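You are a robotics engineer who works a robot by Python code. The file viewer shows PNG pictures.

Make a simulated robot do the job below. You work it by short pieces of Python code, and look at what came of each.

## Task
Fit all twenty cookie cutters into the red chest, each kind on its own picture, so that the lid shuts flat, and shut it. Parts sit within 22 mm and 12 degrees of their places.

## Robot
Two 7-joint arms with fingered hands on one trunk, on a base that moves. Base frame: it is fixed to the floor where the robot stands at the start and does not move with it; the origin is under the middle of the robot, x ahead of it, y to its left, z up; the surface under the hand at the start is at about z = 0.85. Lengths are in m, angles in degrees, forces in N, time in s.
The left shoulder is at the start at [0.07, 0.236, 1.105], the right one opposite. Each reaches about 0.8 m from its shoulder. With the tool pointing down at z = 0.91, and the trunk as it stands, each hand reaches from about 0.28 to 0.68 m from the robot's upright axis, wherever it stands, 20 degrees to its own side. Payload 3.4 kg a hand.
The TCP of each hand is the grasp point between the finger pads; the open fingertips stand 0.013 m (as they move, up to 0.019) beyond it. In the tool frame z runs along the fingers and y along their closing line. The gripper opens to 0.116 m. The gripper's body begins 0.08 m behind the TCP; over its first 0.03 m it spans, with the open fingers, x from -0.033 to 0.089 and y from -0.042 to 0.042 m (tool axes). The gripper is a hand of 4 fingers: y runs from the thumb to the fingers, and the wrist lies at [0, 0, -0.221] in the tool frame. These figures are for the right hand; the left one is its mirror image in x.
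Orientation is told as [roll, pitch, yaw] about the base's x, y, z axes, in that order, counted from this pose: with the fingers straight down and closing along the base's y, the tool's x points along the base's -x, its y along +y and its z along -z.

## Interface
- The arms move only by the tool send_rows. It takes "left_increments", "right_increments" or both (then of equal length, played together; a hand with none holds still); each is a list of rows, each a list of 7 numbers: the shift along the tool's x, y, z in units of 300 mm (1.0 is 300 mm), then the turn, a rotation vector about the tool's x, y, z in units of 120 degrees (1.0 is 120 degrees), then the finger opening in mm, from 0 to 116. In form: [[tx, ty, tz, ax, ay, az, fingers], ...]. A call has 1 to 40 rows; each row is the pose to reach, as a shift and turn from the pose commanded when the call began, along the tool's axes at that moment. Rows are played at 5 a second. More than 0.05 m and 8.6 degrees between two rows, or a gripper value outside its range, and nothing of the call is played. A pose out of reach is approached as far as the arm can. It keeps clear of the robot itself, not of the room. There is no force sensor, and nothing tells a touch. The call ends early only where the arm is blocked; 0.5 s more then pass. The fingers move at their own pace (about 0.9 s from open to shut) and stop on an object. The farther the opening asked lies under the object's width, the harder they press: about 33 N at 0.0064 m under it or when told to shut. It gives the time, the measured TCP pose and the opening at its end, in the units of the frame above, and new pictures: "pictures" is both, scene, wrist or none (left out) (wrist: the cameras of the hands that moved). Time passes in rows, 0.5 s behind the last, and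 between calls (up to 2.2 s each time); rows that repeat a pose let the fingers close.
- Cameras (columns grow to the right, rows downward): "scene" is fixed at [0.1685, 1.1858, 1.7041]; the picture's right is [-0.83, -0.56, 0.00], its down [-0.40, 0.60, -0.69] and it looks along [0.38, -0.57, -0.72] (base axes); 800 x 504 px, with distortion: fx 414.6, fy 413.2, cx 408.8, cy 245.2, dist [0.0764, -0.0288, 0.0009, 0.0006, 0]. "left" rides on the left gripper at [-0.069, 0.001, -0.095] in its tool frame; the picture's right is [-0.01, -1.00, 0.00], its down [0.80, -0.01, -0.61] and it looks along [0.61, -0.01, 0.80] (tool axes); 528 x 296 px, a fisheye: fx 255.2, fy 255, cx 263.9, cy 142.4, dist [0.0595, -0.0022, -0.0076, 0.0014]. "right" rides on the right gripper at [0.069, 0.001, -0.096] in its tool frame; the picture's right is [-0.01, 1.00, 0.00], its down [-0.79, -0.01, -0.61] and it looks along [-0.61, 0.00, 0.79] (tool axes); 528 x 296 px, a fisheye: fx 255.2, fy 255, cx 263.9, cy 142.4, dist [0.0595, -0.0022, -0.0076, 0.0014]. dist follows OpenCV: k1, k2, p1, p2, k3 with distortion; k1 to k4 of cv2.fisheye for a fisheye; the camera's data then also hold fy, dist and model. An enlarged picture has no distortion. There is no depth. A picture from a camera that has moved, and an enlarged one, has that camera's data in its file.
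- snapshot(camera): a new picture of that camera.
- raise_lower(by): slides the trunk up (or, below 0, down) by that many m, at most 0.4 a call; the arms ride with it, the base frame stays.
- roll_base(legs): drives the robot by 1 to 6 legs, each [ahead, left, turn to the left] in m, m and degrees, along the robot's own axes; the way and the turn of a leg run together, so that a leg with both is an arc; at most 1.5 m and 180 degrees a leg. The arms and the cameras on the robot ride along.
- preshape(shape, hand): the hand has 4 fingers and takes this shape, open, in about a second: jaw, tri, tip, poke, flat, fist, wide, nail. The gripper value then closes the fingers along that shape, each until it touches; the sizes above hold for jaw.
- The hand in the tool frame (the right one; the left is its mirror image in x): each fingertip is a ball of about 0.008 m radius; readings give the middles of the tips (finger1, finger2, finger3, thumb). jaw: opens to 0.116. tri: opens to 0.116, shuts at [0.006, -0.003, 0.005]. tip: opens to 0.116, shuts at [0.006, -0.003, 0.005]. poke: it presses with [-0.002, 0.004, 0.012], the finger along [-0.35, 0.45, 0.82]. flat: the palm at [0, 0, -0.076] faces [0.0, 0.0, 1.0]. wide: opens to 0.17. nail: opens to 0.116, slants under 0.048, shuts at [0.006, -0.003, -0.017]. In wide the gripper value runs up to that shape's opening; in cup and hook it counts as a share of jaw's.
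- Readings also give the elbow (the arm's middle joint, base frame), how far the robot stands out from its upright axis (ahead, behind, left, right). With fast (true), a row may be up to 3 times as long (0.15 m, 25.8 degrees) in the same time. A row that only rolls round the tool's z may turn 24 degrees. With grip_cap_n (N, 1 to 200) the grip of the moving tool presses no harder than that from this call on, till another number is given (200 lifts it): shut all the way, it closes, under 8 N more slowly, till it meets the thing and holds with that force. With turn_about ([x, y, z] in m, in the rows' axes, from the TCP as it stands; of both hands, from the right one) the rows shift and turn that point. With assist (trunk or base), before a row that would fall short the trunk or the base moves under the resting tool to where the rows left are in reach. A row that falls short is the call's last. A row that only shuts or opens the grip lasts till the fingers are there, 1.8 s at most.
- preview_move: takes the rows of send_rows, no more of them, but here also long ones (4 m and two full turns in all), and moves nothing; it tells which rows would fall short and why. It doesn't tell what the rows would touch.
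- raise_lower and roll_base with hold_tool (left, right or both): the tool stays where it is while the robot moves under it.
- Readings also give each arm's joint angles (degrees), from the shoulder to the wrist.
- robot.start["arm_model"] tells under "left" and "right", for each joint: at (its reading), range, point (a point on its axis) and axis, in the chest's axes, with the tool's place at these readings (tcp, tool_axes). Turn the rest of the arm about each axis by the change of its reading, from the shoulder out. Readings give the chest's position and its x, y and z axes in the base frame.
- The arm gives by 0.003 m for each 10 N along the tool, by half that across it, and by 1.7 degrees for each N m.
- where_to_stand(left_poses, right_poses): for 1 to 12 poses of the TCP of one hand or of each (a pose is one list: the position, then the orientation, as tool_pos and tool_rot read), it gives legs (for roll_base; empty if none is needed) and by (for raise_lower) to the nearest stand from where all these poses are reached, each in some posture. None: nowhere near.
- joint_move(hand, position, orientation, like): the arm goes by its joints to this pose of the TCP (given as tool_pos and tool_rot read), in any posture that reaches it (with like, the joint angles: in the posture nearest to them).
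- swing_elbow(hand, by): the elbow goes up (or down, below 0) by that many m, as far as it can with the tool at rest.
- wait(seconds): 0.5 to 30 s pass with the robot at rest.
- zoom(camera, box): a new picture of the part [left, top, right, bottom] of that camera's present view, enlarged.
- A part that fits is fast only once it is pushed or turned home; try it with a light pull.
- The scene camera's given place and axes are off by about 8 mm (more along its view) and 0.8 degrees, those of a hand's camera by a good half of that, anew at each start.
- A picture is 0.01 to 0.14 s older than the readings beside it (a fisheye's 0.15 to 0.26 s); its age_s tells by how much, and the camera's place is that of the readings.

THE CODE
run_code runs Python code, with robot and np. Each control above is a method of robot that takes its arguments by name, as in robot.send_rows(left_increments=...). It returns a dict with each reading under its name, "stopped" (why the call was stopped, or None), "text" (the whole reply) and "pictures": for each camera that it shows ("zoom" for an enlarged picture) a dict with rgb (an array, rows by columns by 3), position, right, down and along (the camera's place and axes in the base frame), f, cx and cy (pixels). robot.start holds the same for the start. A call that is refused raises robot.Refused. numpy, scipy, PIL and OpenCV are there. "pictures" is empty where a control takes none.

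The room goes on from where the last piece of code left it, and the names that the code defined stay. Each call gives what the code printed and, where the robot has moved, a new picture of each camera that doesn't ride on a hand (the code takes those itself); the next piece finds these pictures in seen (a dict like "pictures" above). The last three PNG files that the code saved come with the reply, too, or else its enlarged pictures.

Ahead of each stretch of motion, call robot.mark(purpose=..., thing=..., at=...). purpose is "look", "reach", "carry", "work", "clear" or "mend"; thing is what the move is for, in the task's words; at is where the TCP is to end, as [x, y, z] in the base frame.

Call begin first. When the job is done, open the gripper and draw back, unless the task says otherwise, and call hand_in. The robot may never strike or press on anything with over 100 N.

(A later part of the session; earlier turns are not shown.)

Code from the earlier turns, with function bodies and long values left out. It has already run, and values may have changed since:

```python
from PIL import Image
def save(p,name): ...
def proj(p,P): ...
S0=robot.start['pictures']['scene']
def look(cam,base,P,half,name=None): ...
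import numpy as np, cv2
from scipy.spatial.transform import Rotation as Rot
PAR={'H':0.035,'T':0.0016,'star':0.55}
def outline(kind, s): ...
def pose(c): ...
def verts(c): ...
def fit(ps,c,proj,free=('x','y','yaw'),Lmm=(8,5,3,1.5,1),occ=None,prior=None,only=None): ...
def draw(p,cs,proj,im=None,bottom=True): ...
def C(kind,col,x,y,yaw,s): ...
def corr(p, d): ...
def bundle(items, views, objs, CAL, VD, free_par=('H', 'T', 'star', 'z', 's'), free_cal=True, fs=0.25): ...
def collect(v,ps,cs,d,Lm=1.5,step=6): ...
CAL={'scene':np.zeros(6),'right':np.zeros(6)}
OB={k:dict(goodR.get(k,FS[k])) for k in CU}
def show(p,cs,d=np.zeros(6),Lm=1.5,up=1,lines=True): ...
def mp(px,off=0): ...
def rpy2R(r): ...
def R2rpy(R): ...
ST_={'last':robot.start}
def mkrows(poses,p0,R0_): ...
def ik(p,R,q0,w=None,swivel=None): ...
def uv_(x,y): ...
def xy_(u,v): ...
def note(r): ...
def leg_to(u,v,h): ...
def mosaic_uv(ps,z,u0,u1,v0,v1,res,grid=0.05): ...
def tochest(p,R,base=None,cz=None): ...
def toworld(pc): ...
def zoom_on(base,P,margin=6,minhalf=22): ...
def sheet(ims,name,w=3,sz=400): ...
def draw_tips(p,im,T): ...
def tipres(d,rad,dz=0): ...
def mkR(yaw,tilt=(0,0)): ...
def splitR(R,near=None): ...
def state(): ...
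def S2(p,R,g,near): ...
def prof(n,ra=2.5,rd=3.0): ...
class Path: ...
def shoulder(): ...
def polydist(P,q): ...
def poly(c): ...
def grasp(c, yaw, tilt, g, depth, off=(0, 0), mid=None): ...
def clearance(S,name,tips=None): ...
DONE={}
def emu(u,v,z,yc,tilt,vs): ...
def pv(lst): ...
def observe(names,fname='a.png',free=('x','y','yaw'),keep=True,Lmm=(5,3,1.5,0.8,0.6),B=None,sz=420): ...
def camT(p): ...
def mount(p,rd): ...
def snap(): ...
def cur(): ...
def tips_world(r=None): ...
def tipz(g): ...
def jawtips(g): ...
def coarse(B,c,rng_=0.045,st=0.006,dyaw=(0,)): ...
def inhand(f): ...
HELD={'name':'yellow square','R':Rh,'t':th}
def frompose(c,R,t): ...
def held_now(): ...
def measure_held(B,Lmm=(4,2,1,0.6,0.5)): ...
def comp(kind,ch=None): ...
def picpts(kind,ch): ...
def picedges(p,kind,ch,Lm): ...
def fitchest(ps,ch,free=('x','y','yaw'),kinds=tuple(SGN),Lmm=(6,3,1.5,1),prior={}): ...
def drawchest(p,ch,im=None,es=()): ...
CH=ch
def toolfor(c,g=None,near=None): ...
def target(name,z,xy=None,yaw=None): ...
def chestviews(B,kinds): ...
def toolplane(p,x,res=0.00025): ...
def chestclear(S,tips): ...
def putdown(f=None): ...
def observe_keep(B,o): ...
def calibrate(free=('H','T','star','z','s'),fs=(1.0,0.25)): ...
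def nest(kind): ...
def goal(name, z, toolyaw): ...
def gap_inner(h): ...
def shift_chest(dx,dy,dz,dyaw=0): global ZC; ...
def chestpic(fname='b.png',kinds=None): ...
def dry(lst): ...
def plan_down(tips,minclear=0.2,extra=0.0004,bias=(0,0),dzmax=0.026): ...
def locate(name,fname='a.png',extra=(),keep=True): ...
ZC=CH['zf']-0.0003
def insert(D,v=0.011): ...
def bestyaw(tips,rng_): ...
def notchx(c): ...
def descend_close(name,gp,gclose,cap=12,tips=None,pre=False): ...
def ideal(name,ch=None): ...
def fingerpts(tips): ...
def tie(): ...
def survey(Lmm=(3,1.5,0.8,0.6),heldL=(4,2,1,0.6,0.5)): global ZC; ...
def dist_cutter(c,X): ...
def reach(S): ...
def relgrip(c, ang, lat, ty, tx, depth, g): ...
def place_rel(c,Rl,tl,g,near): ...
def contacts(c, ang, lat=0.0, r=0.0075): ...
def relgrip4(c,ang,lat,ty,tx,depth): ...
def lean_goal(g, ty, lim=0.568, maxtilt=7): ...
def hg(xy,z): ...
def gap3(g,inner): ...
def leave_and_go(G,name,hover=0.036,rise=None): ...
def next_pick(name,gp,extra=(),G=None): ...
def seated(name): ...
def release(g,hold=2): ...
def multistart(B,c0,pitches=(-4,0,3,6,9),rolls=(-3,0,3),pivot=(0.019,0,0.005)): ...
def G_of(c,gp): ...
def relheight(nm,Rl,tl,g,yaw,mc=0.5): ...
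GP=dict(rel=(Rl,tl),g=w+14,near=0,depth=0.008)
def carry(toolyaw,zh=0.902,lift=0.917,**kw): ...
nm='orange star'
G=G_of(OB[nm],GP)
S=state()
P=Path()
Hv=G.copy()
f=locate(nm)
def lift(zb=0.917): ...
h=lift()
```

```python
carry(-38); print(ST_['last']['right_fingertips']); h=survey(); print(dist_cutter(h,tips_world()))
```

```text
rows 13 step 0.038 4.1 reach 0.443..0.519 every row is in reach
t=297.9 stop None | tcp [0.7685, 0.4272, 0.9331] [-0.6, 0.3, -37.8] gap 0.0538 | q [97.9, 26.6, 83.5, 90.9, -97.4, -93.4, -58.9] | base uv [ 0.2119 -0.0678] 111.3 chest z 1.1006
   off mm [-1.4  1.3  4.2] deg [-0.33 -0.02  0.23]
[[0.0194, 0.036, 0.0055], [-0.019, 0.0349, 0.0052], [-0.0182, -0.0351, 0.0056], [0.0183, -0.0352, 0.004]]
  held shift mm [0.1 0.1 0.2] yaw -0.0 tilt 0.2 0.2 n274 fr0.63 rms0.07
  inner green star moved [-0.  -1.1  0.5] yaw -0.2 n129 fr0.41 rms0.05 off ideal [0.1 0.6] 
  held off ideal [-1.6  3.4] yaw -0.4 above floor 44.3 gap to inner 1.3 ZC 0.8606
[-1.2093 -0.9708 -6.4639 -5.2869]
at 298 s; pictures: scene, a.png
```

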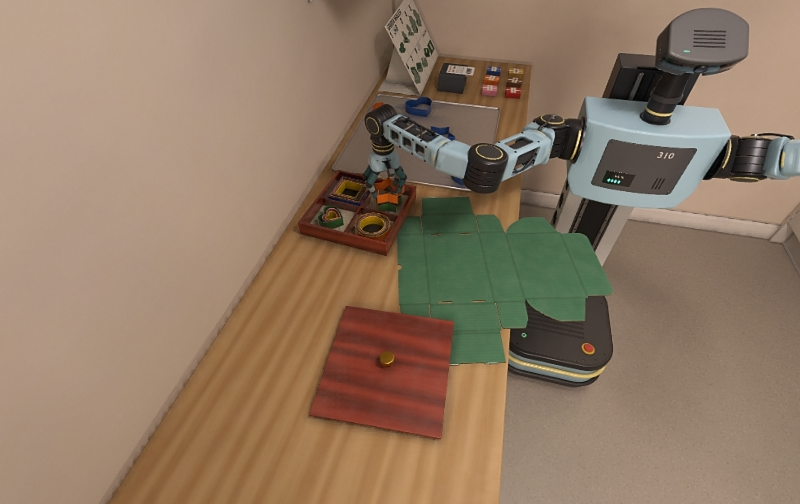

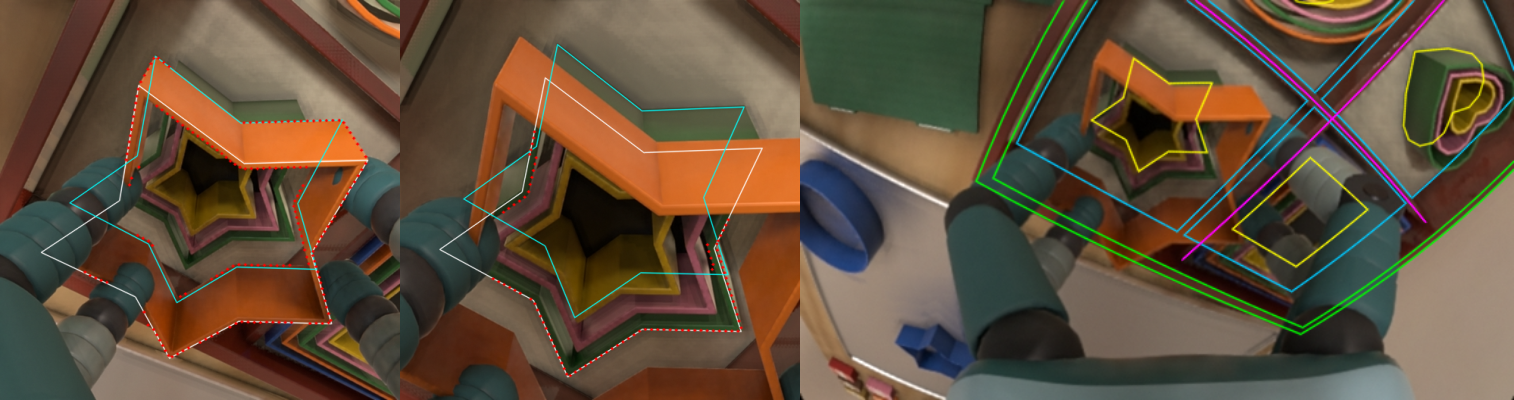

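```python
tp=np.array(ST_['last']['right_fingertips'])
for dz in (0,0.004,0.008,0.010,0.012,0.014):
    D=toolfor(goal(nm,ZC+dz,state()[3])); X=D[:3]+tp@mkR(D[3],D[4:6]).T
    print(dz,dist_cutter(OB['green star'],X).round(1),round(chestclear(D,jawtips(78)),1))
D=plan_down(jawtips(78),minclear=0.5,extra=0.010); insert(D); h=survey()
```

```text
0 [ 3.3  3.3 -0.7 -0.3] 0.7
0.004 [ 3.3  3.3 -0.7 -0.3] 1.6
0.008 [ 3.3  3.3 -0.7 -0.1] 2.5
0.01 [ 3.4  3.4 -0.5  0.5] 3.4
0.012 [3.8 3.8 0.3 1.5] 4.6
0.014 [4.5 4.6 1.5 2.9] 5.9
  release 10.0 mm above floor, finger clearance 3.9, gap to inner 2.8 move [  1.5  -2.3 -34.3   0.4  -0.2  -0.2]
rows 7 step 0.011 0.4 reach 0.443..0.446 every row is in reach
t=300.0 stop None | tcp [0.7713, 0.4242, 0.8972] [-0.2, 0.1, -37.2] gap 0.0538 | q [95.0, 26.8, 88.3, 92.3, -94.5, -89.4, -60.4] | base uv [ 0.2119 -0.0678] 111.3 chest z 1.1006
   off mm [ 1.5 -0.6 -0.1] deg [ 0.25  0.48 -0.17]
  held shift mm [ 0.  -0.  -0.1] yaw 0.0 tilt 0.4 -0.1 n194 fr0.45 rms0.04
  inner green star moved [-1.7 -0.5  0.1] yaw -0.2 n48 fr0.31 rms0.12 off ideal [-1.5  1.2] NOT USED
  held off ideal [ 0.2 -1. ] yaw 0.2 above floor 8.6 gap to inner 0.8 ZC 0.8606
at 300 s; pictures: scene, a.png
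```

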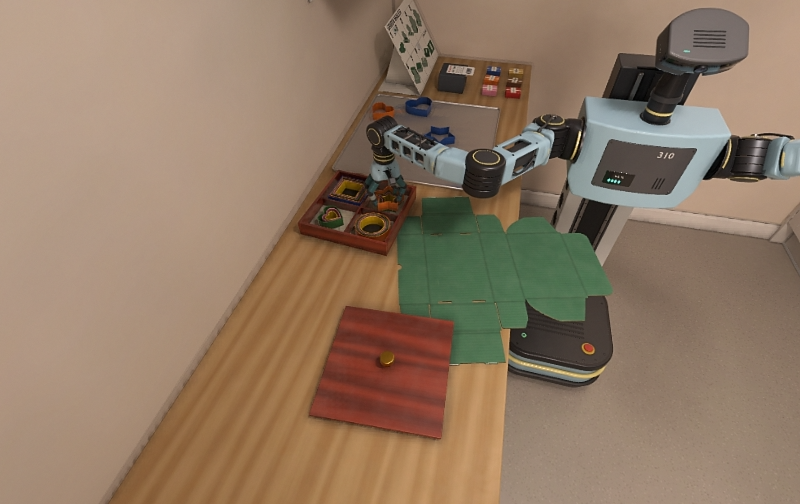

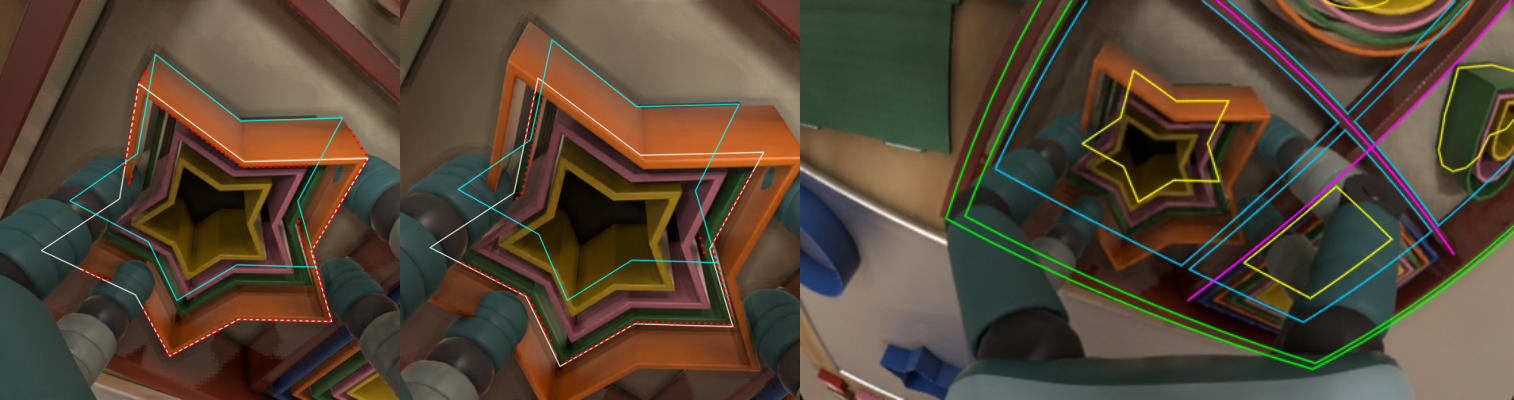

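```python
ok=release(78,hold=3); print(ok); chestpic()
nm2='blue star'; c=OB[nm2]
for ang in (108,144,72,36,0,180,-36):
    Rl,tl,w=relgrip4(c,ang,0,0,0,0.007); G=place_rel(c,Rl,tl,w+14,0)
    print(ang,G.round(3),'reach %.3f'%reach(G),[ (lambda d,S:'%.0f:%.1f/%.3f'%(S[3],d*1e3,reach(S)))(*relheight(nm2,Rl,tl,w+8,y)) for y in CH['yaw']+np.array([-144,-72,0,72,144])])
```

```text
rows 4 step 0.000 0.0 reach 0.440..0.440 every row is in reach
t=301.7 stop None | tcp [0.7712, 0.4242, 0.8974] [-0.2, 0.1, -37.2] gap 0.0792 | q [95.0, 26.8, 88.3, 92.3, -94.5, -89.4, -60.4] | base uv [ 0.2119 -0.0678] 111.3 chest z 1.1006
   off mm [1.4 1.4 1.3] deg [0.08 0.12 0.04]
   orange star z 0.1 fr0.51 finger gaps [7.1 8.5 2.2 2.5] chest 3.2
   off ideal [0.8 0.5] tips y [46.3 47.  47.1 47.1]
True
108 [ 0.838  0.007  0.881 -5.557  0.    -0.    94.   ] reach 0.451 ['-110:21.5/0.434', '-38:21.5/0.435', '34:15.5/0.432', '106:23.5/0.430', '178:23.0/0.431']
144 [ 0.839  0.003  0.881 30.443  0.    -0.    94.   ] reach 0.454 ['-74:23.5/0.430', '-2:23.0/0.431', '70:21.5/0.434', '142:21.5/0.435', '-146:15.5/0.432']
72 [  0.836   0.003   0.881 -41.557   0.     -0.     94.   ] reach 0.451 ['-146:15.5/0.432', '-74:23.5/0.430', '-2:23.0/0.431', '70:21.5/0.434', '142:21.5/0.435']
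36 [  0.84    0.005   0.881 -77.557   0.     -0.     94.   ] reach 0.454 ['178:23.0/0.431', '-110:21.5/0.434', '-38:21.5/0.435', '34:15.5/0.432', '106:23.5/0.430']
0 [   0.836    0.006    0.881 -113.557    0.      -0.      94.   ] reach 0.449 ['142:21.5/0.435', '-146:15.5/0.432', '-74:23.5/0.430', '-2:23.0/0.431', '70:21.5/0.434']
180 [ 0.836  0.006  0.881 66.443  0.    -0.    94.   ] reach 0.449 ['-38:21.5/0.435', '34:15.5/0.432', '106:23.5/0.430', '178:23.0/0.431', '-110:21.5/0.434']
-36 [   0.839    0.003    0.881 -149.557    0.      -0.      94.   ] reach 0.454 ['106:23.5/0.430', '178:23.0/0.431', '-110:21.5/0.434', '-38:21.5/0.435', '34:15.5/0.432']
at 302 s; pictures: scene, c.png, b.png
```

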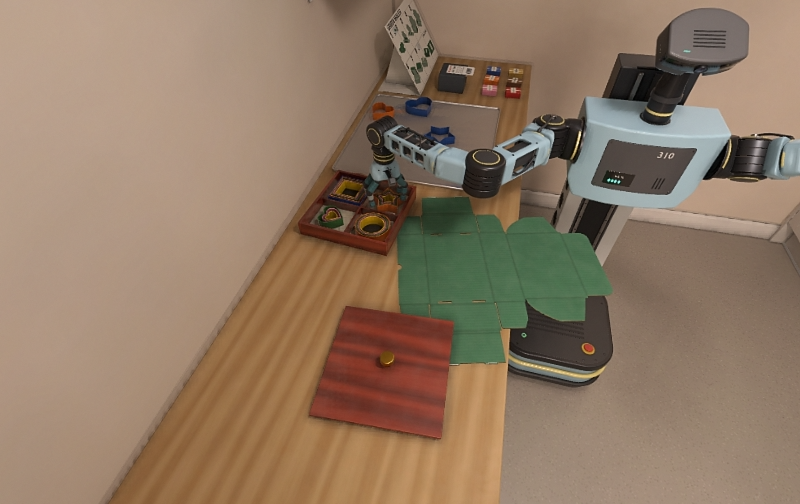

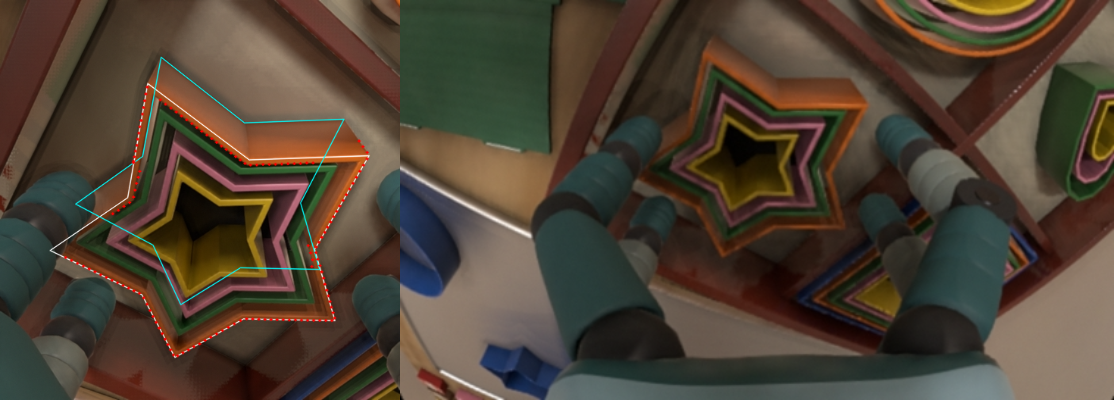

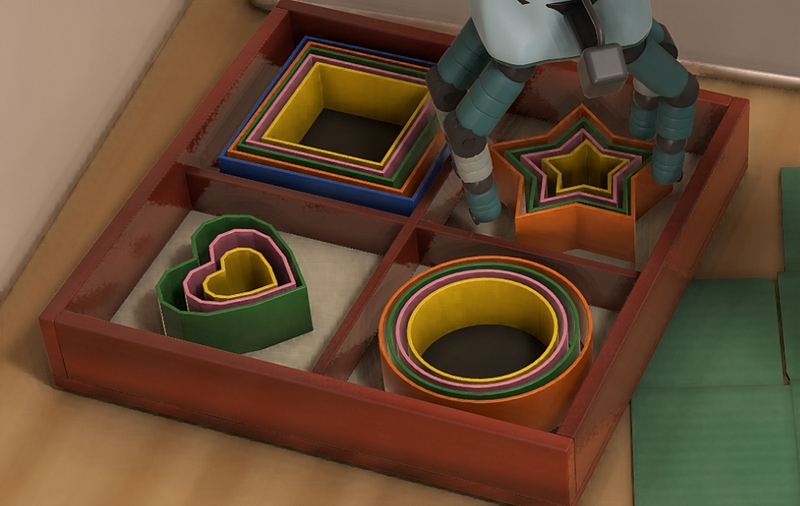

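```python
c=OB['blue star']
for lat in (-0.030,-0.031,-0.032,-0.033,-0.034):
    K,cd,l=contacts(c,270,lat); print(lat,(K*1e3).round(1).tolist())
def nbclear(S,tips):
    X=S[:3]+fingerpts(tips)@mkR(S[3],S[4:6]).T
    return min((dist_cutter(OB[k],X).min(),k) for k in DONE)
for depth in (0.006,0.008):
    Rl,tl,w=relgrip4(c,270,-0.032,0,0,depth); print('depth',depth,'w',w)
    for y in CH['yaw']+np.array([-144,-72,0,72,144]):
        d,S=relheight('blue star',Rl,tl,w+8,y); print('  tool yaw %.0f release %.1f reach %.3f'%(S[3],d*1e3,reach(S)),nbclear(S,jawtips(w+8)))
for k in range(5):
    Rl,tl,w=relgrip4(c,270-72*k,-0.032,0,0,0.007); G=place_rel(c,Rl,tl,w+14,0); print(270-72*k,G.round(3),reach(G)); clearance(G,'blue star')
```

```text
-0.03 [[-43.0, 43.0], [-42.0, 42.0]]
-0.031 [[-42.5, 42.5], [-42.0, 42.0]]
-0.032 [[-41.5, 41.5], [-41.5, 41.5]]
-0.033 [[-41.0, 41.0], [-41.5, 41.5]]
-0.034 [[-41.5, 41.5], [-40.5, 40.5]]
depth 0.006 w 67.99999999999999
  tool yaw 52 release 10.5 reach 0.463 (2.394198657604464, 'blue square')
  tool yaw 124 release 23.0 reach 0.435 (14.9613728329956, 'orange star')
  tool yaw -164 release 20.5 reach 0.403 (13.866007785827916, 'orange star')
  tool yaw -92 release 23.0 reach 0.414 (15.381817583500625, 'orange star')
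  tool yaw -20 release 23.0 reach 0.451 (11.617786909806135, 'blue square')
depth 0.008 w 67.99999999999999
  tool yaw 52 release 12.5 reach 0.463 (2.394198657604464, 'blue square')
  tool yaw 124 release 25.0 reach 0.435 (14.9613728329956, 'orange star')
  tool yaw -164 release 22.5 reach 0.403 (13.866007785827916, 'orange star')
  tool yaw -92 release 25.0 reach 0.414 (15.381817583500625, 'orange star')
  tool yaw -20 release 25.0 reach 0.451 (11.617786909806135, 'blue square')
270 [  0.809   0.017   0.881 156.443   0.     -0.     82.   ] 0.41989517273509047
 own [4.8, 5.8, 5.8, 4.8] other (114.0, 'blue circle') depth [7. 7. 7. 7.]
198 [ 0.841  0.037  0.881 84.443  0.    -0.    82.   ] 0.44457383435678494
 own [4.8, 5.8, 5.8, 4.8] other (103.2, 'blue circle') depth [7. 7. 7. 7.]
126 [ 0.869  0.012  0.881 12.443  0.    -0.    82.   ] 0.47896862809171825
 own [4.8, 5.8, 5.8, 4.8] other (97.3, 'blue heart') depth [7. 7. 7. 7.]
54 [  0.854  -0.023   0.881 -59.557   0.     -0.     82.   ] 0.47718852740596224
 own [4.8, 5.8, 5.8, 4.8] other (106.2, 'blue heart') depth [7. 7. 7. 7.]
-18 [   0.817   -0.019    0.881 -131.557    0.      -0.      82.   ] 0.4414656382128551
 own [4.8, 5.8, 5.8, 4.8] other (118.1, 'blue heart') depth [7. 7. 7. 7.]
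at 302 s; pictures: none, as the robot has not moved
```

```python
nm='blue star'; Rl,tl,w=relgrip4(OB[nm],126,-0.0315,0,0,0.007); print(w)
GP=dict(rel=(Rl,tl),g=w+14,near=0,depth=0.007)
f=next_pick(nm,GP); print(f)
```

```text
68.99999999999999
 own [4.9, 6.2, 6.2, 4.9] other (97.1, 'blue heart') depth [7. 7. 7. 7.]
rows 17 step 0.039 4.6 reach 0.410..0.480 every row is in reach
t=305.5 stop None | tcp [0.8702, 0.0147, 0.9189] [0.0, 0.3, 12.5] gap 0.082 | q [109.0, 88.5, 64.6, 78.4, -89.4, -96.5, -158.0] | base uv [ 0.2119 -0.0678] 111.3 chest z 1.1022
   off mm [1.4 3.2 1.7] deg [ 0.06 -0.06  0.29]
  blue star      d=  0.9  -1.1  -1.2 yaw   0.1 n 268 fr0.56 rms0.08
{'kind': 'star', 'col': 'blue', 'x': 0.8389484788031035, 'y': 0.0035940646663568253, 'z': 0.8524213670931177, 'yaw': -23.491588865428692, 's': 0.0595925550624825, 'n': 268, 'rms': 0.08095806437588254, 'frac': 0.5594989561586639}
at 306 s; pictures: scene, b.png, a.png
```

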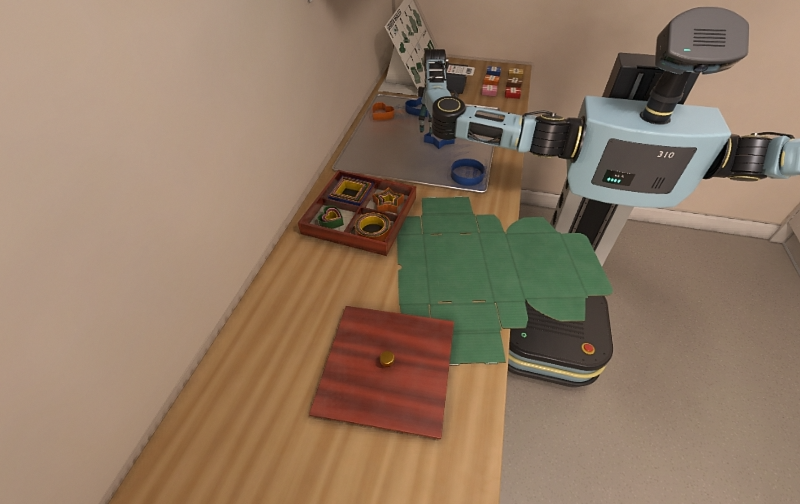

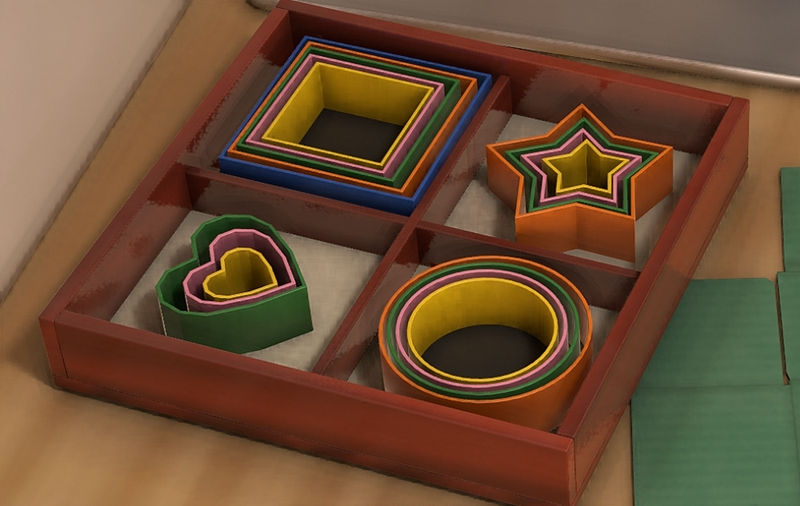

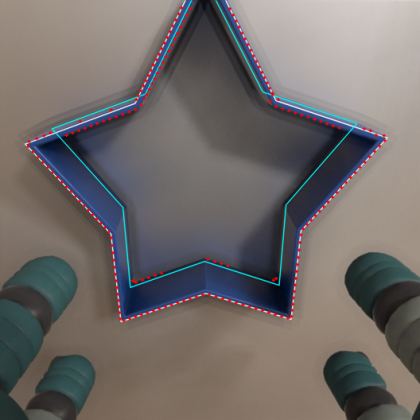

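```python
h=descend_close(nm,GP,58,cap=11); print(h); print(dist_cutter(h,tips_world()))
```

```text
own [4.9, 6.2, 6.2, 4.9] other (95.7, 'blue heart') depth [7. 7. 7. 7.]
rows 8 step 0.010 0.1 reach 0.479..0.481 every row is in reach
t=308.7 stop None | tcp [0.8686, 0.0121, 0.8814] [0.1, 0.0, 12.4] gap 0.0596 | q [112.1, 88.3, 68.1, 79.2, -90.4, -90.1, -158.6] | base uv [ 0.2119 -0.0678] 111.3 chest z 1.1022
   off mm [-1.1  1.7  1.3] deg [-0.11  0.1   0.02]
  tips [[0.019, 0.0379, 0.0044], [-0.0186, 0.037, 0.0051], [-0.0193, -0.0263, 0.0037], [0.0191, -0.0414, 0.0046]]
  held shift mm [-1.5 -2.2  0.6] yaw -1.5 tilt -0.2 0.1 n257 fr0.55 rms0.08
  in hand [33.8815 -2.5412 27.7103]
{'kind': 'star', 'col': 'blue', 'x': 0.8374199690830434, 'y': 0.001344578740140658, 'z': 0.8530375213323461, 'yaw': -24.966560070822197, 's': 0.0595925550624825, 'n': 257, 'rms': 0.083562465785053, 'frac': 0.550321199143469, 'rx': -0.24811415195304698, 'ry': 0.14836318364921197}
[-0.8086 -1.0229  1.7747 -2.9089]
at 309 s; pictures: scene, a.png
```

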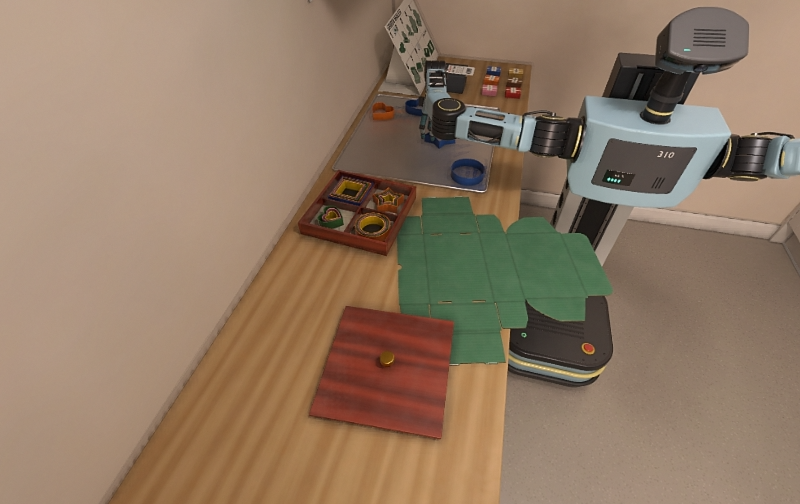

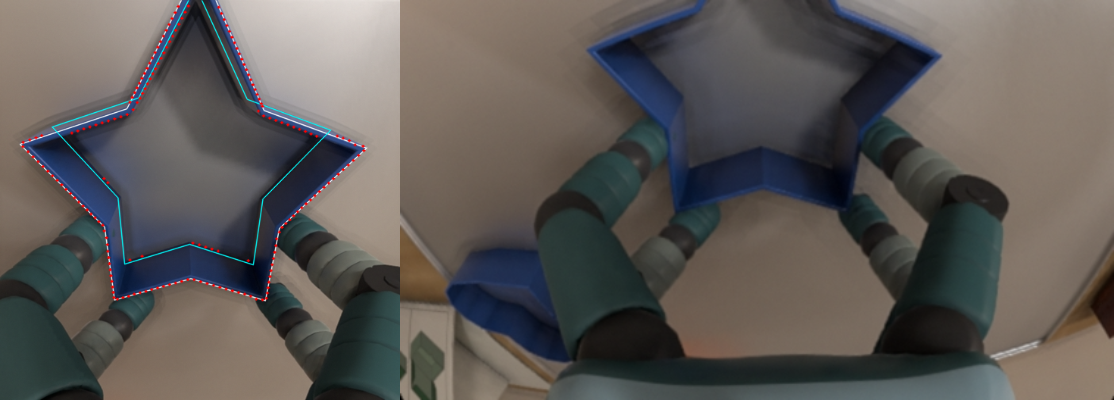

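```python
h=lift(0.919); print(h)
```

```text
rows 5 step 0.020 0.0 reach 0.479..0.483 every row is in reach
t=310.3 stop None | tcp [0.8704, 0.0108, 0.9482] [0.0, -0.1, 12.3] gap 0.0586 | q [106.1, 90.0, 61.6, 77.6, -87.0, -102.2, -158.3] | base uv [ 0.2119 -0.0678] 111.3 chest z 1.1022
   off mm [ 0.5 -0.2  1.4] deg [-0.08 -0.06 -0.03]
  held shift mm [-0.3  0.7 -0.2] yaw -0.1 tilt 0.2 -0.4 n277 fr0.59 rms0.09
[[0.019, 0.0379, 0.0044], [-0.0195, 0.0362, 0.0047], [-0.0191, -0.0233, 0.0028], [0.0188, -0.0405, 0.0048]] [-1.4016 -1.2874  2.7868 -3.2569]
{'kind': 'star', 'col': 'blue', 'x': 0.8372522156646685, 'y': 0.0030909042956148666, 'z': 0.9206431087755143, 'yaw': -25.121652731331167, 's': 0.0595925550624825, 'n': 277, 'rms': 0.09045683182179518, 'frac': 0.5944206008583691, 'rx': 0.24867835273282166, 'ry': -0.3921171686785231}
at 310 s; pictures: scene, a.png
```

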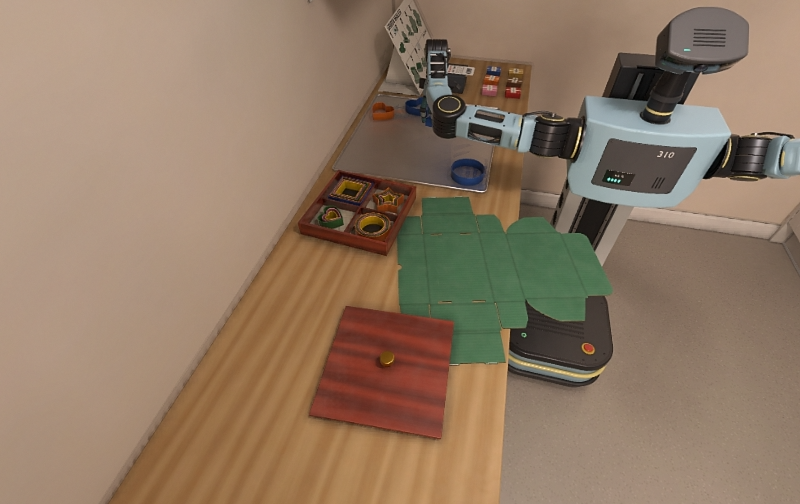

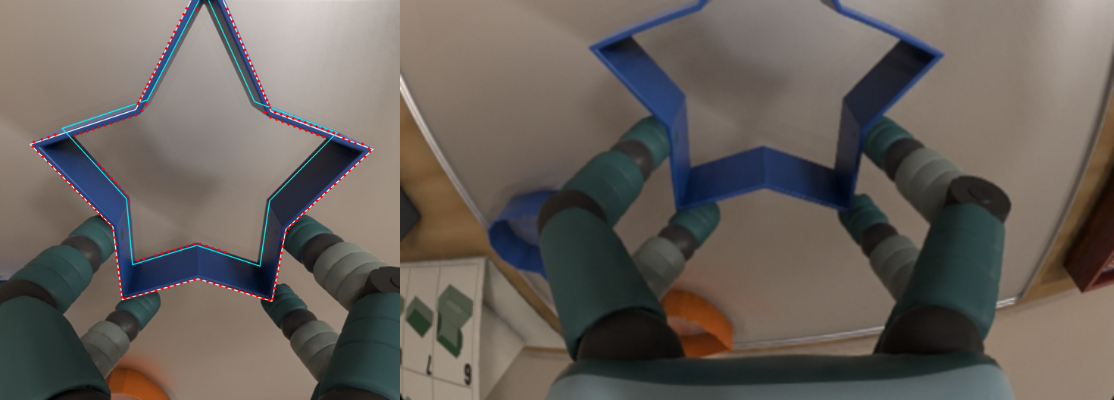

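```python
carry(53,zh=0.905,lift=0.919); print(ST_['last']['right_fingertips']); h=survey(); print(dist_cutter(h,tips_world()))
```

```text
rows 15 step 0.041 3.8 reach 0.422..0.483 every row is in reach
t=314.0 stop None | tcp [0.7817, 0.4443, 0.9325] [0.0, 0.1, 53.7] gap 0.0545 | q [99.7, 28.8, 84.2, 85.0, -98.2, -91.9, -146.7] | base uv [ 0.2119 -0.0678] 111.3 chest z 1.0989
   off mm [-2.4 -0.9 -0.2] deg [ 0.23  0.16 -0.  ]
[[0.019, 0.0409, 0.005], [-0.0191, 0.0259, 0.0032], [-0.0196, -0.022, 0.0024], [0.0191, -0.0398, 0.0049]]
  held shift mm [-0.9  0.9 -0.7] yaw 1.2 tilt 2.3 -2.0 n236 fr0.50 rms0.10
  inner orange star moved [2.1 1.5 0.6] yaw -0.1 n285 fr0.59 rms0.10 off ideal [2.8 2. ] 
  held off ideal [-5.5 -1.9] yaw 1.5 above floor 41.7 gap to inner -3.8 ZC 0.8612
[-0.1791  0.9405  3.3454 -2.1998]
at 314 s; pictures: scene, a.png
```

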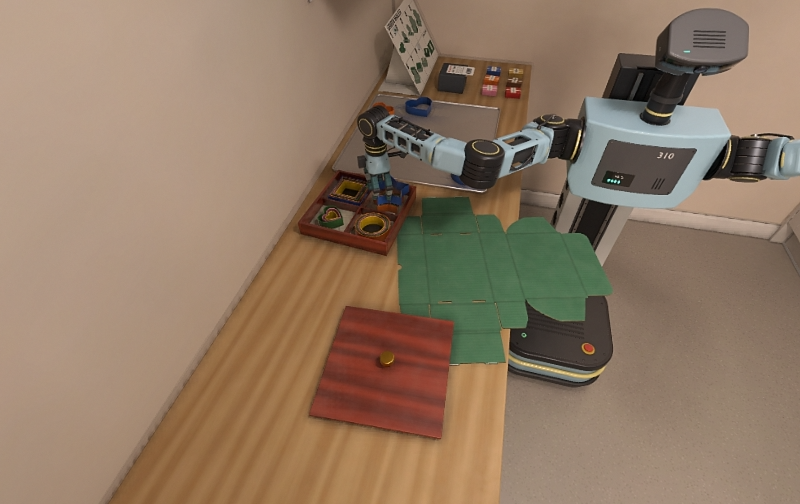

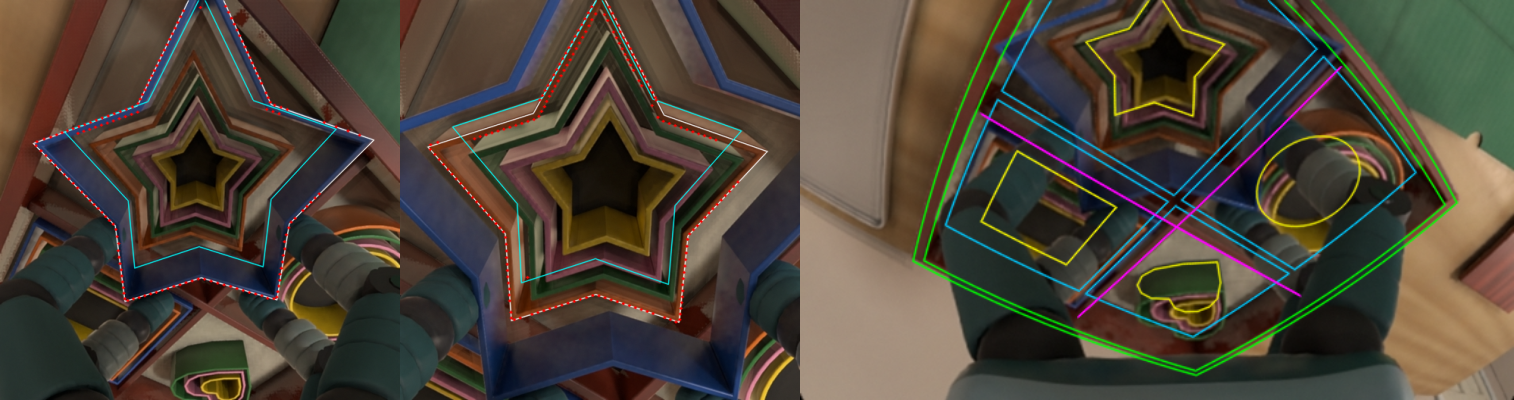

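```python
def chestlines(ch):
    a=np.radians(ch['yaw']); R=np.array([[np.cos(a),-np.sin(a)],[np.sin(a),np.cos(a)]]); C=np.array([ch['x'],ch['y']]); ri=ch['d']+ch['hw']; dv=ch['d']-ch['hw']; L=[]
    def seg(p,q,z,col):
        t=np.linspace(0,1,40)[:,None]; L.append((np.c_[(np.array(p)*(1-t)+np.array(q)*t)@R.T+C,np.full(40,z)],col))
    for r,z,col in((ri,ch['zr'],(0,255,0)),(ch['ro'],ch['zr'],(0,255,0)),(ri,ch['zf'],(0,200,255))):
        for s in(-1,1): seg((-r,s*r),(r,s*r),z,col); seg((s*r,-r),(s*r,r),z,col)
    for s in(-1,1):
        for z,col in((ch['zd'],(255,0,255)),): seg((-ri,s*dv),(ri,s*dv),z,col); seg((s*dv,-ri),(s*dv,ri),z,col)
    return L
def overlay(pc,L,scale=1):
    im=cv2.resize(pc['rgb'],None,fx=scale,fy=scale,interpolation=cv2.INTER_CUBIC)
    for X,col in L:
        uvp=(proj(pc,X)+0.5)*scale-0.5
        for a,b in zip(uvp[::2],uvp[1::2]):
            if np.all(np.isfinite(a)) and np.abs(a).max()<5000: cv2.line(im,tuple(np.int32(a*16)),tuple(np.int32(b*16)),col,1,cv2.LINE_AA,4)
    return im
B=snap(); im=overlay(corr(B,CAL['right']),chestlines(CH),2.5); Image.fromarray(np.clip(im.astype(float)*1.5,0,255).astype(np.uint8)).save('a.png')
p=chestpic(); Image.fromarray(overlay(p,chestlines(CH),1.6)).save('b.png')
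```

```text
at 314 s; pictures: a.png, b.png
```

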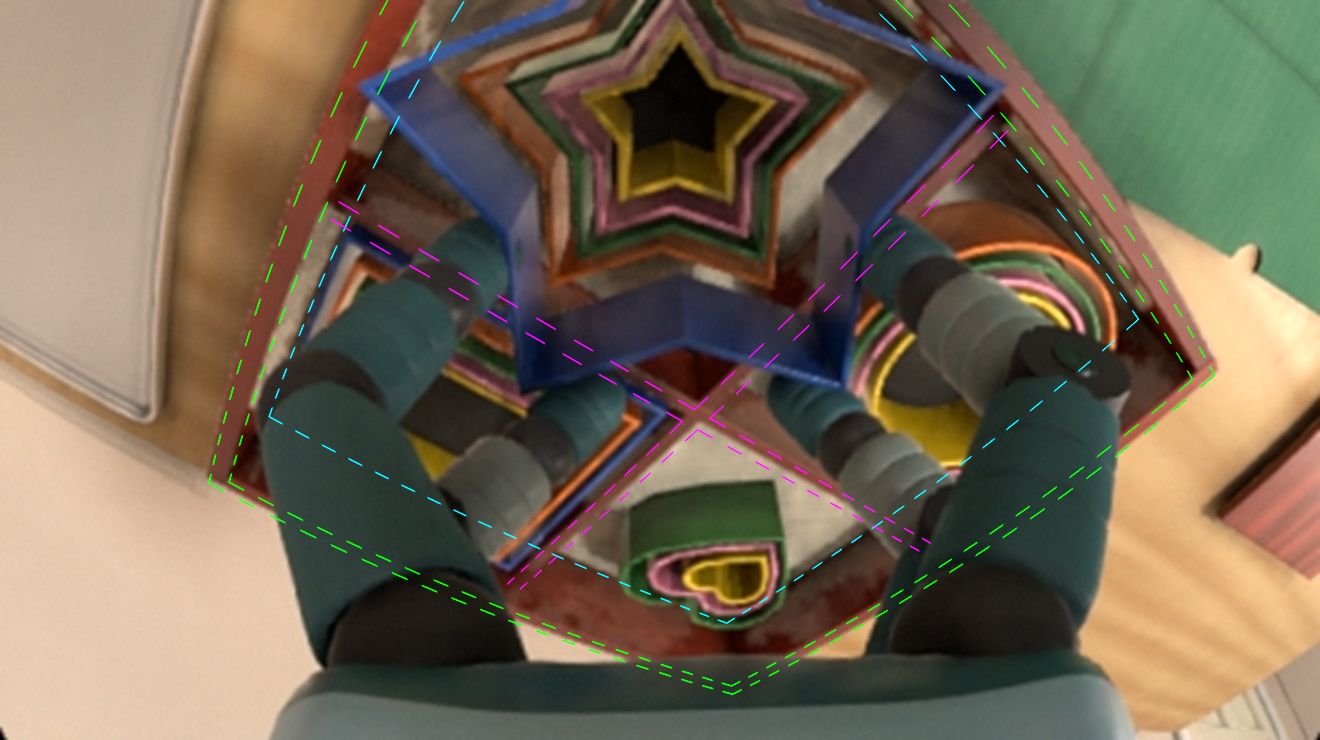

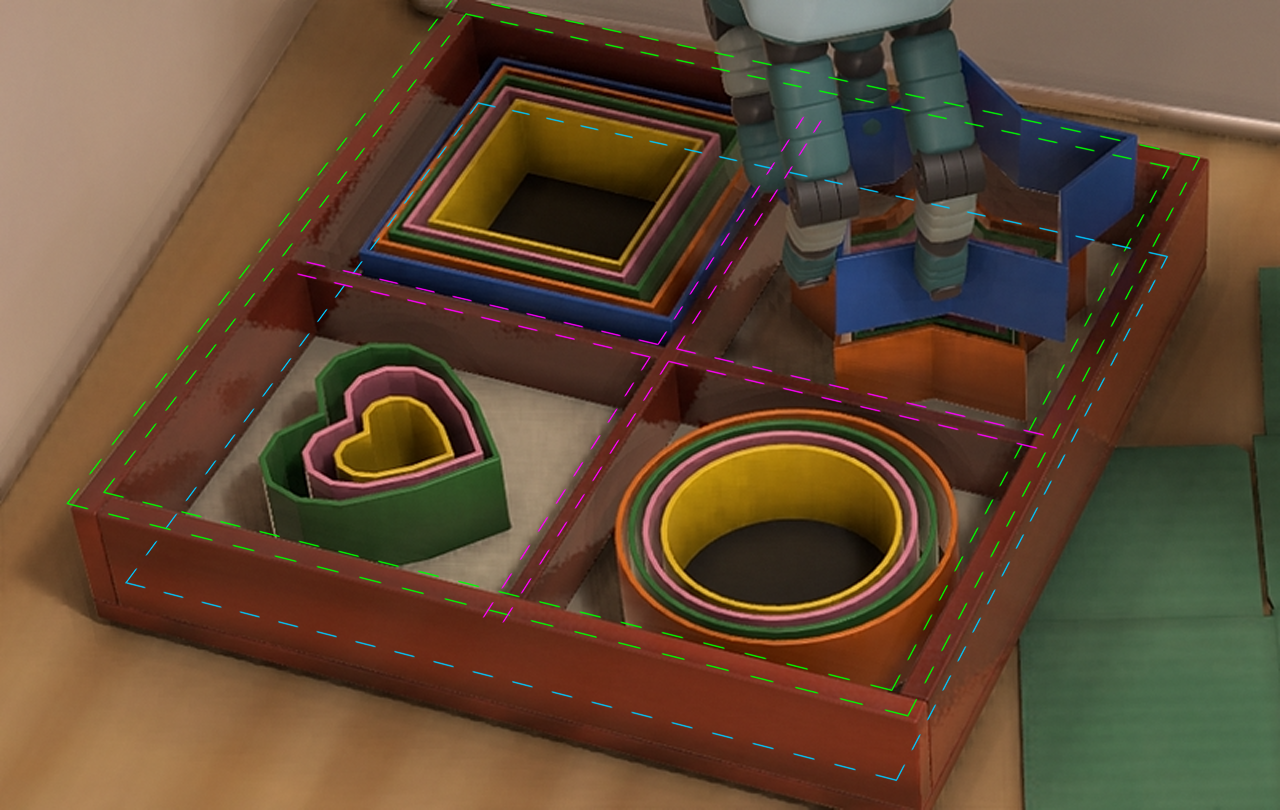

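```python
CH['x']-=0.0026; CH['y']-=0.0012
tp=np.array(ST_['last']['right_fingertips'])
sweep=[tp+(jawtips(80)-tp)*s for s in np.linspace(0,1,6)]
def wallgap(c):
    R,t=pose(c); P=outline(c['kind'],c['s']); X=np.vstack([np.c_[P,np.full(len(P),z)] for z in (0,PAR['H'])])@R.T+t
    L=Rot.from_euler('z',-CH['yaw'],degrees=True).apply(X-np.r_[comp(c['kind']),0])[:,:2]
    return (np.r_[CH['hw']+L.min(0),CH['hw']-L.max(0)]*1e3).round(1)
for dz in (0.010,0.012,0.014,0.016,0.018):
    g=goal(nm,ZC+dz,state()[3]); D=toolfor(g)
    print(dz,round(min(chestclear(D,t) for t in sweep),1),min(nbclear(D,t) for t in sweep),wallgap(g),round(gap_inner(g),1))
print(D, state())
```

```text
0.01 -2.2 (-2.090937031263688, 'blue square') [11.5  4.9  2.7  3.8] 2.7
0.012 -0.2 (-1.4401358095031567, 'blue square') [11.5  4.9  2.7  3.8] 2.7
0.014 1.7 (-0.2760159319958721, 'blue square') [11.5  4.9  2.7  3.8] 2.7
0.016 3.6 (1.197697259751513, 'blue square') [11.5  4.9  2.7  3.8] 2.7
0.018 5.5 (2.849585954510476, 'blue square') [11.5  4.9  2.7  3.8] 2.7
[ 0.7886  0.4464  0.906  52.2342 -2.2558  2.0796 58.    ] [ 0.7813  0.4438  0.9315 53.7182 -0.02    0.0625 58.    ]
at 314 s; pictures: none, as the robot has not moved
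```

```python
D=plan_down(jawtips(80),minclear=0.5,extra=0.016,bias=(-0.0003,0)); insert(D); h=survey()
```

```text
release 16.0 mm above floor, finger clearance 4.0, gap to inner 2.4 move [  7.    2.5 -27.5  -1.5  -2.2   2. ]
rows 5 step 0.011 2.5 reach 0.465..0.482 every row is in reach
t=315.6 stop None | tcp [0.7895, 0.4464, 0.905] [0.0, 3.5, 52.2] gap 0.0585 | q [96.7, 32.4, 88.0, 79.2, -98.5, -91.6, -142.5] | base uv [ 0.2119 -0.0678] 111.3 chest z 1.0989
   off mm [1.2 0.1 1. ] deg [-0.03 -0.51  0.07]
  held shift mm [-0.5  1.1 -1.3] yaw -0.4 tilt 1.9 -2.1 n182 fr0.39 rms0.08
  inner orange star moved [-0.5  0.5  1.1] yaw 0.1 n50 fr0.15 rms0.05 off ideal [2.9 2.1] NOT USED
  held off ideal [1.7 1.6] yaw -0.5 above floor 14.5 gap to inner 1.4 ZC 0.8612
at 316 s; pictures: scene, a.png
```

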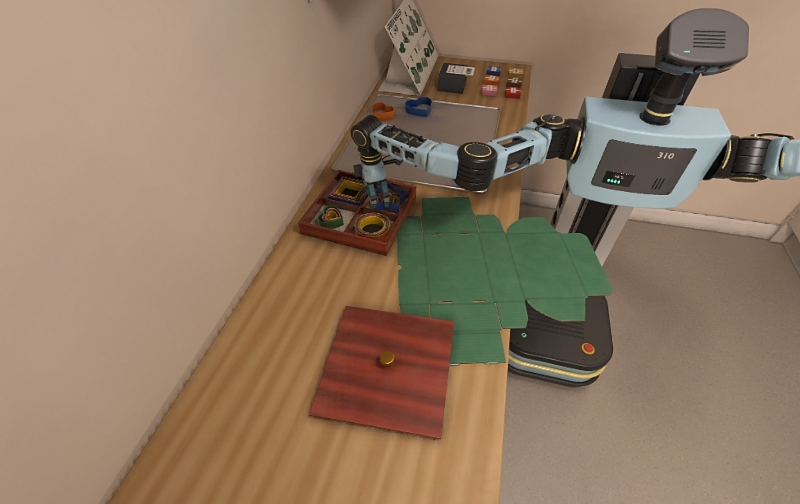

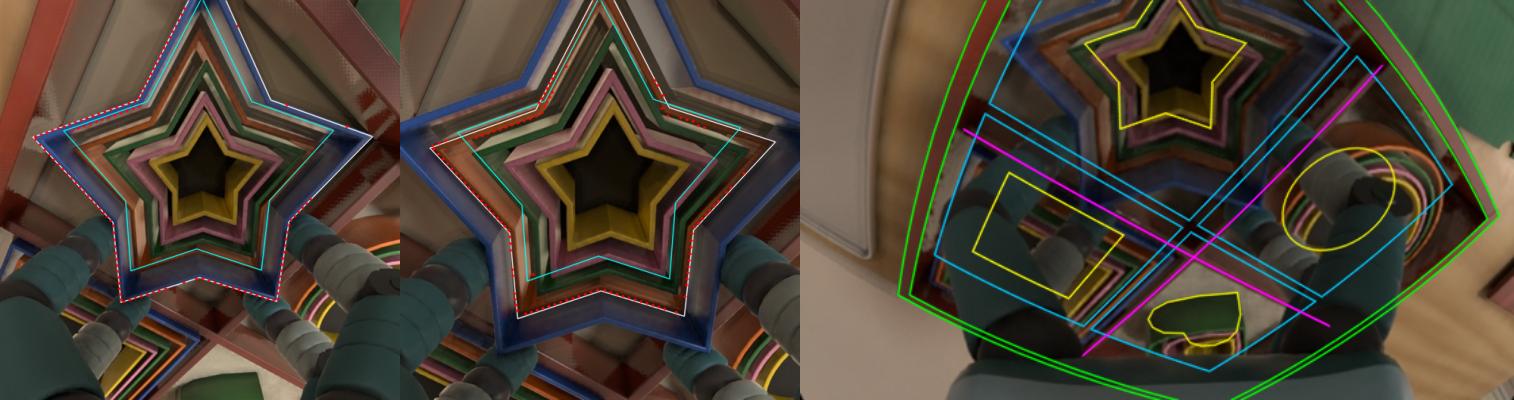

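```python
ok=release(80,hold=3); print(ok); chestpic()
```

```text
rows 4 step 0.000 0.0 reach 0.481..0.481 every row is in reach
t=317.2 stop None | tcp [0.7895, 0.4465, 0.9052] [0.0, 3.5, 52.2] gap 0.0806 | q [96.7, 32.4, 88.0, 79.2, -98.5, -91.6, -142.5] | base uv [ 0.2119 -0.0678] 111.3 chest z 1.0989
   off mm [1.3 0.7 1.6] deg [ 0.01 -0.07  0.04]
   blue star z 0.1 fr0.47 finger gaps [ 7.9  7.3  9.2 10.6] chest 3.0
   off ideal [0.4 0.8] tips y [48.1 47.9 47.3 48.4]
True
at 317 s; pictures: scene, c.png, b.png
```

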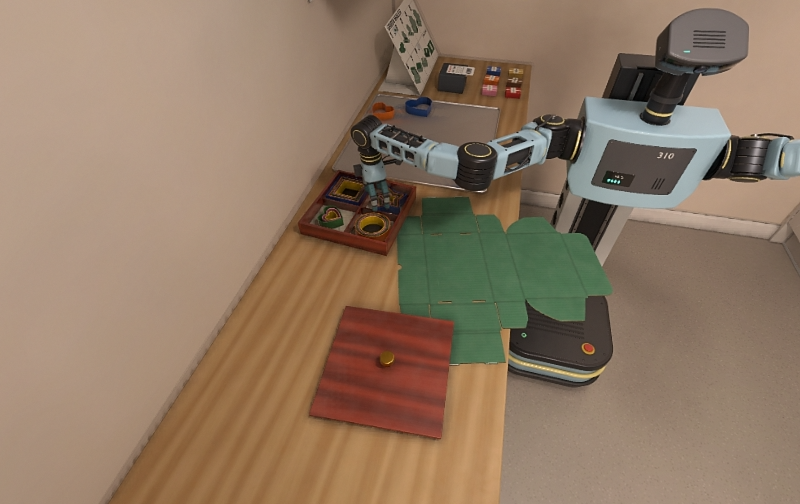

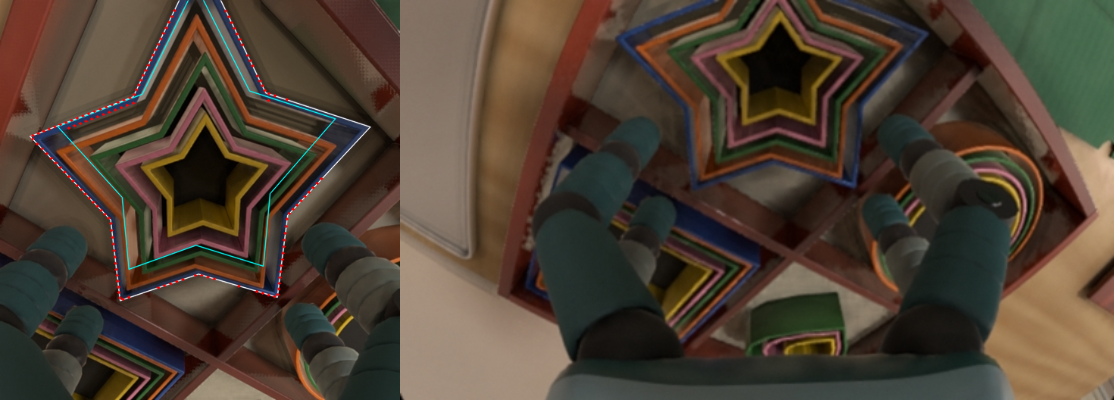

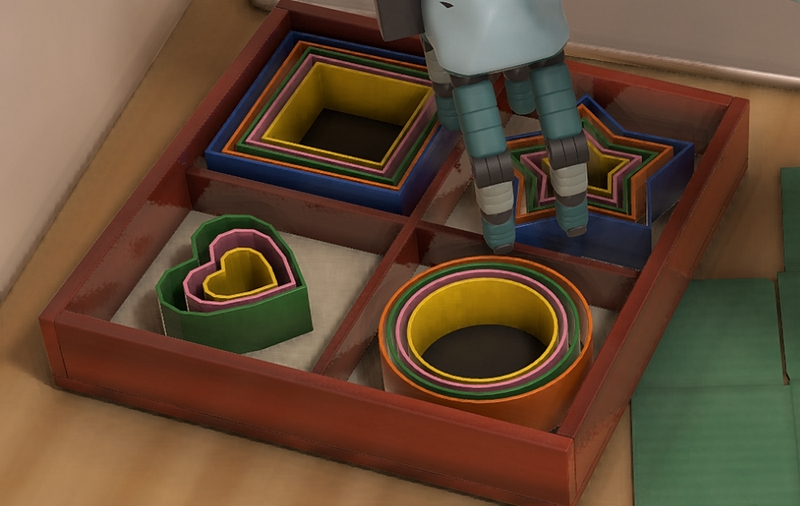

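```python
p=look('scene',S0,[*comp('square'),0.88],(33,21)); pc=corr(p,CAL['scene']); save(p,'a.png')
ims=[]
for k in ['blue square','orange square','green square','pink square','yellow square']:
    c=dict(OB[k]); best=None
    for du in (-0.004,0,0.004,0.008):
        f=fit([pc],dict(c,x=c['x']+du*0.96,y=c['y']+du*0.28),proj,('x','y','yaw'),Lmm=(3,1.5,0.8))
        if best is None or f['n']>best['n']: best=f
    print(k,round(c['s'],4),'off ideal',((np.array([best['x'],best['y']])-ideal(k))*1e3).round(1),round(best['yaw']%90,1),best['n'],round(best['rms'],2)); ims.append(best)
Image.fromarray(show(p,ims[:2],CAL['scene'],Lm=0.6)).save('b.png')
```

```text
blue square 0.0537 off ideal [3.4 0.3] 17.2 213 0.02
orange square 0.0487 off ideal [-0.  1.] 17.2 192 0.04
green square 0.0438 off ideal [-0.7 -0. ] 15.8 174 0.05
pink square 0.0388 off ideal [0.9 1.1] 15.7 155 0.06
yellow square 0.0338 off ideal [-0.5  0.6] 16.0 187 0.06
at 317 s; pictures: a.png, b.png
```

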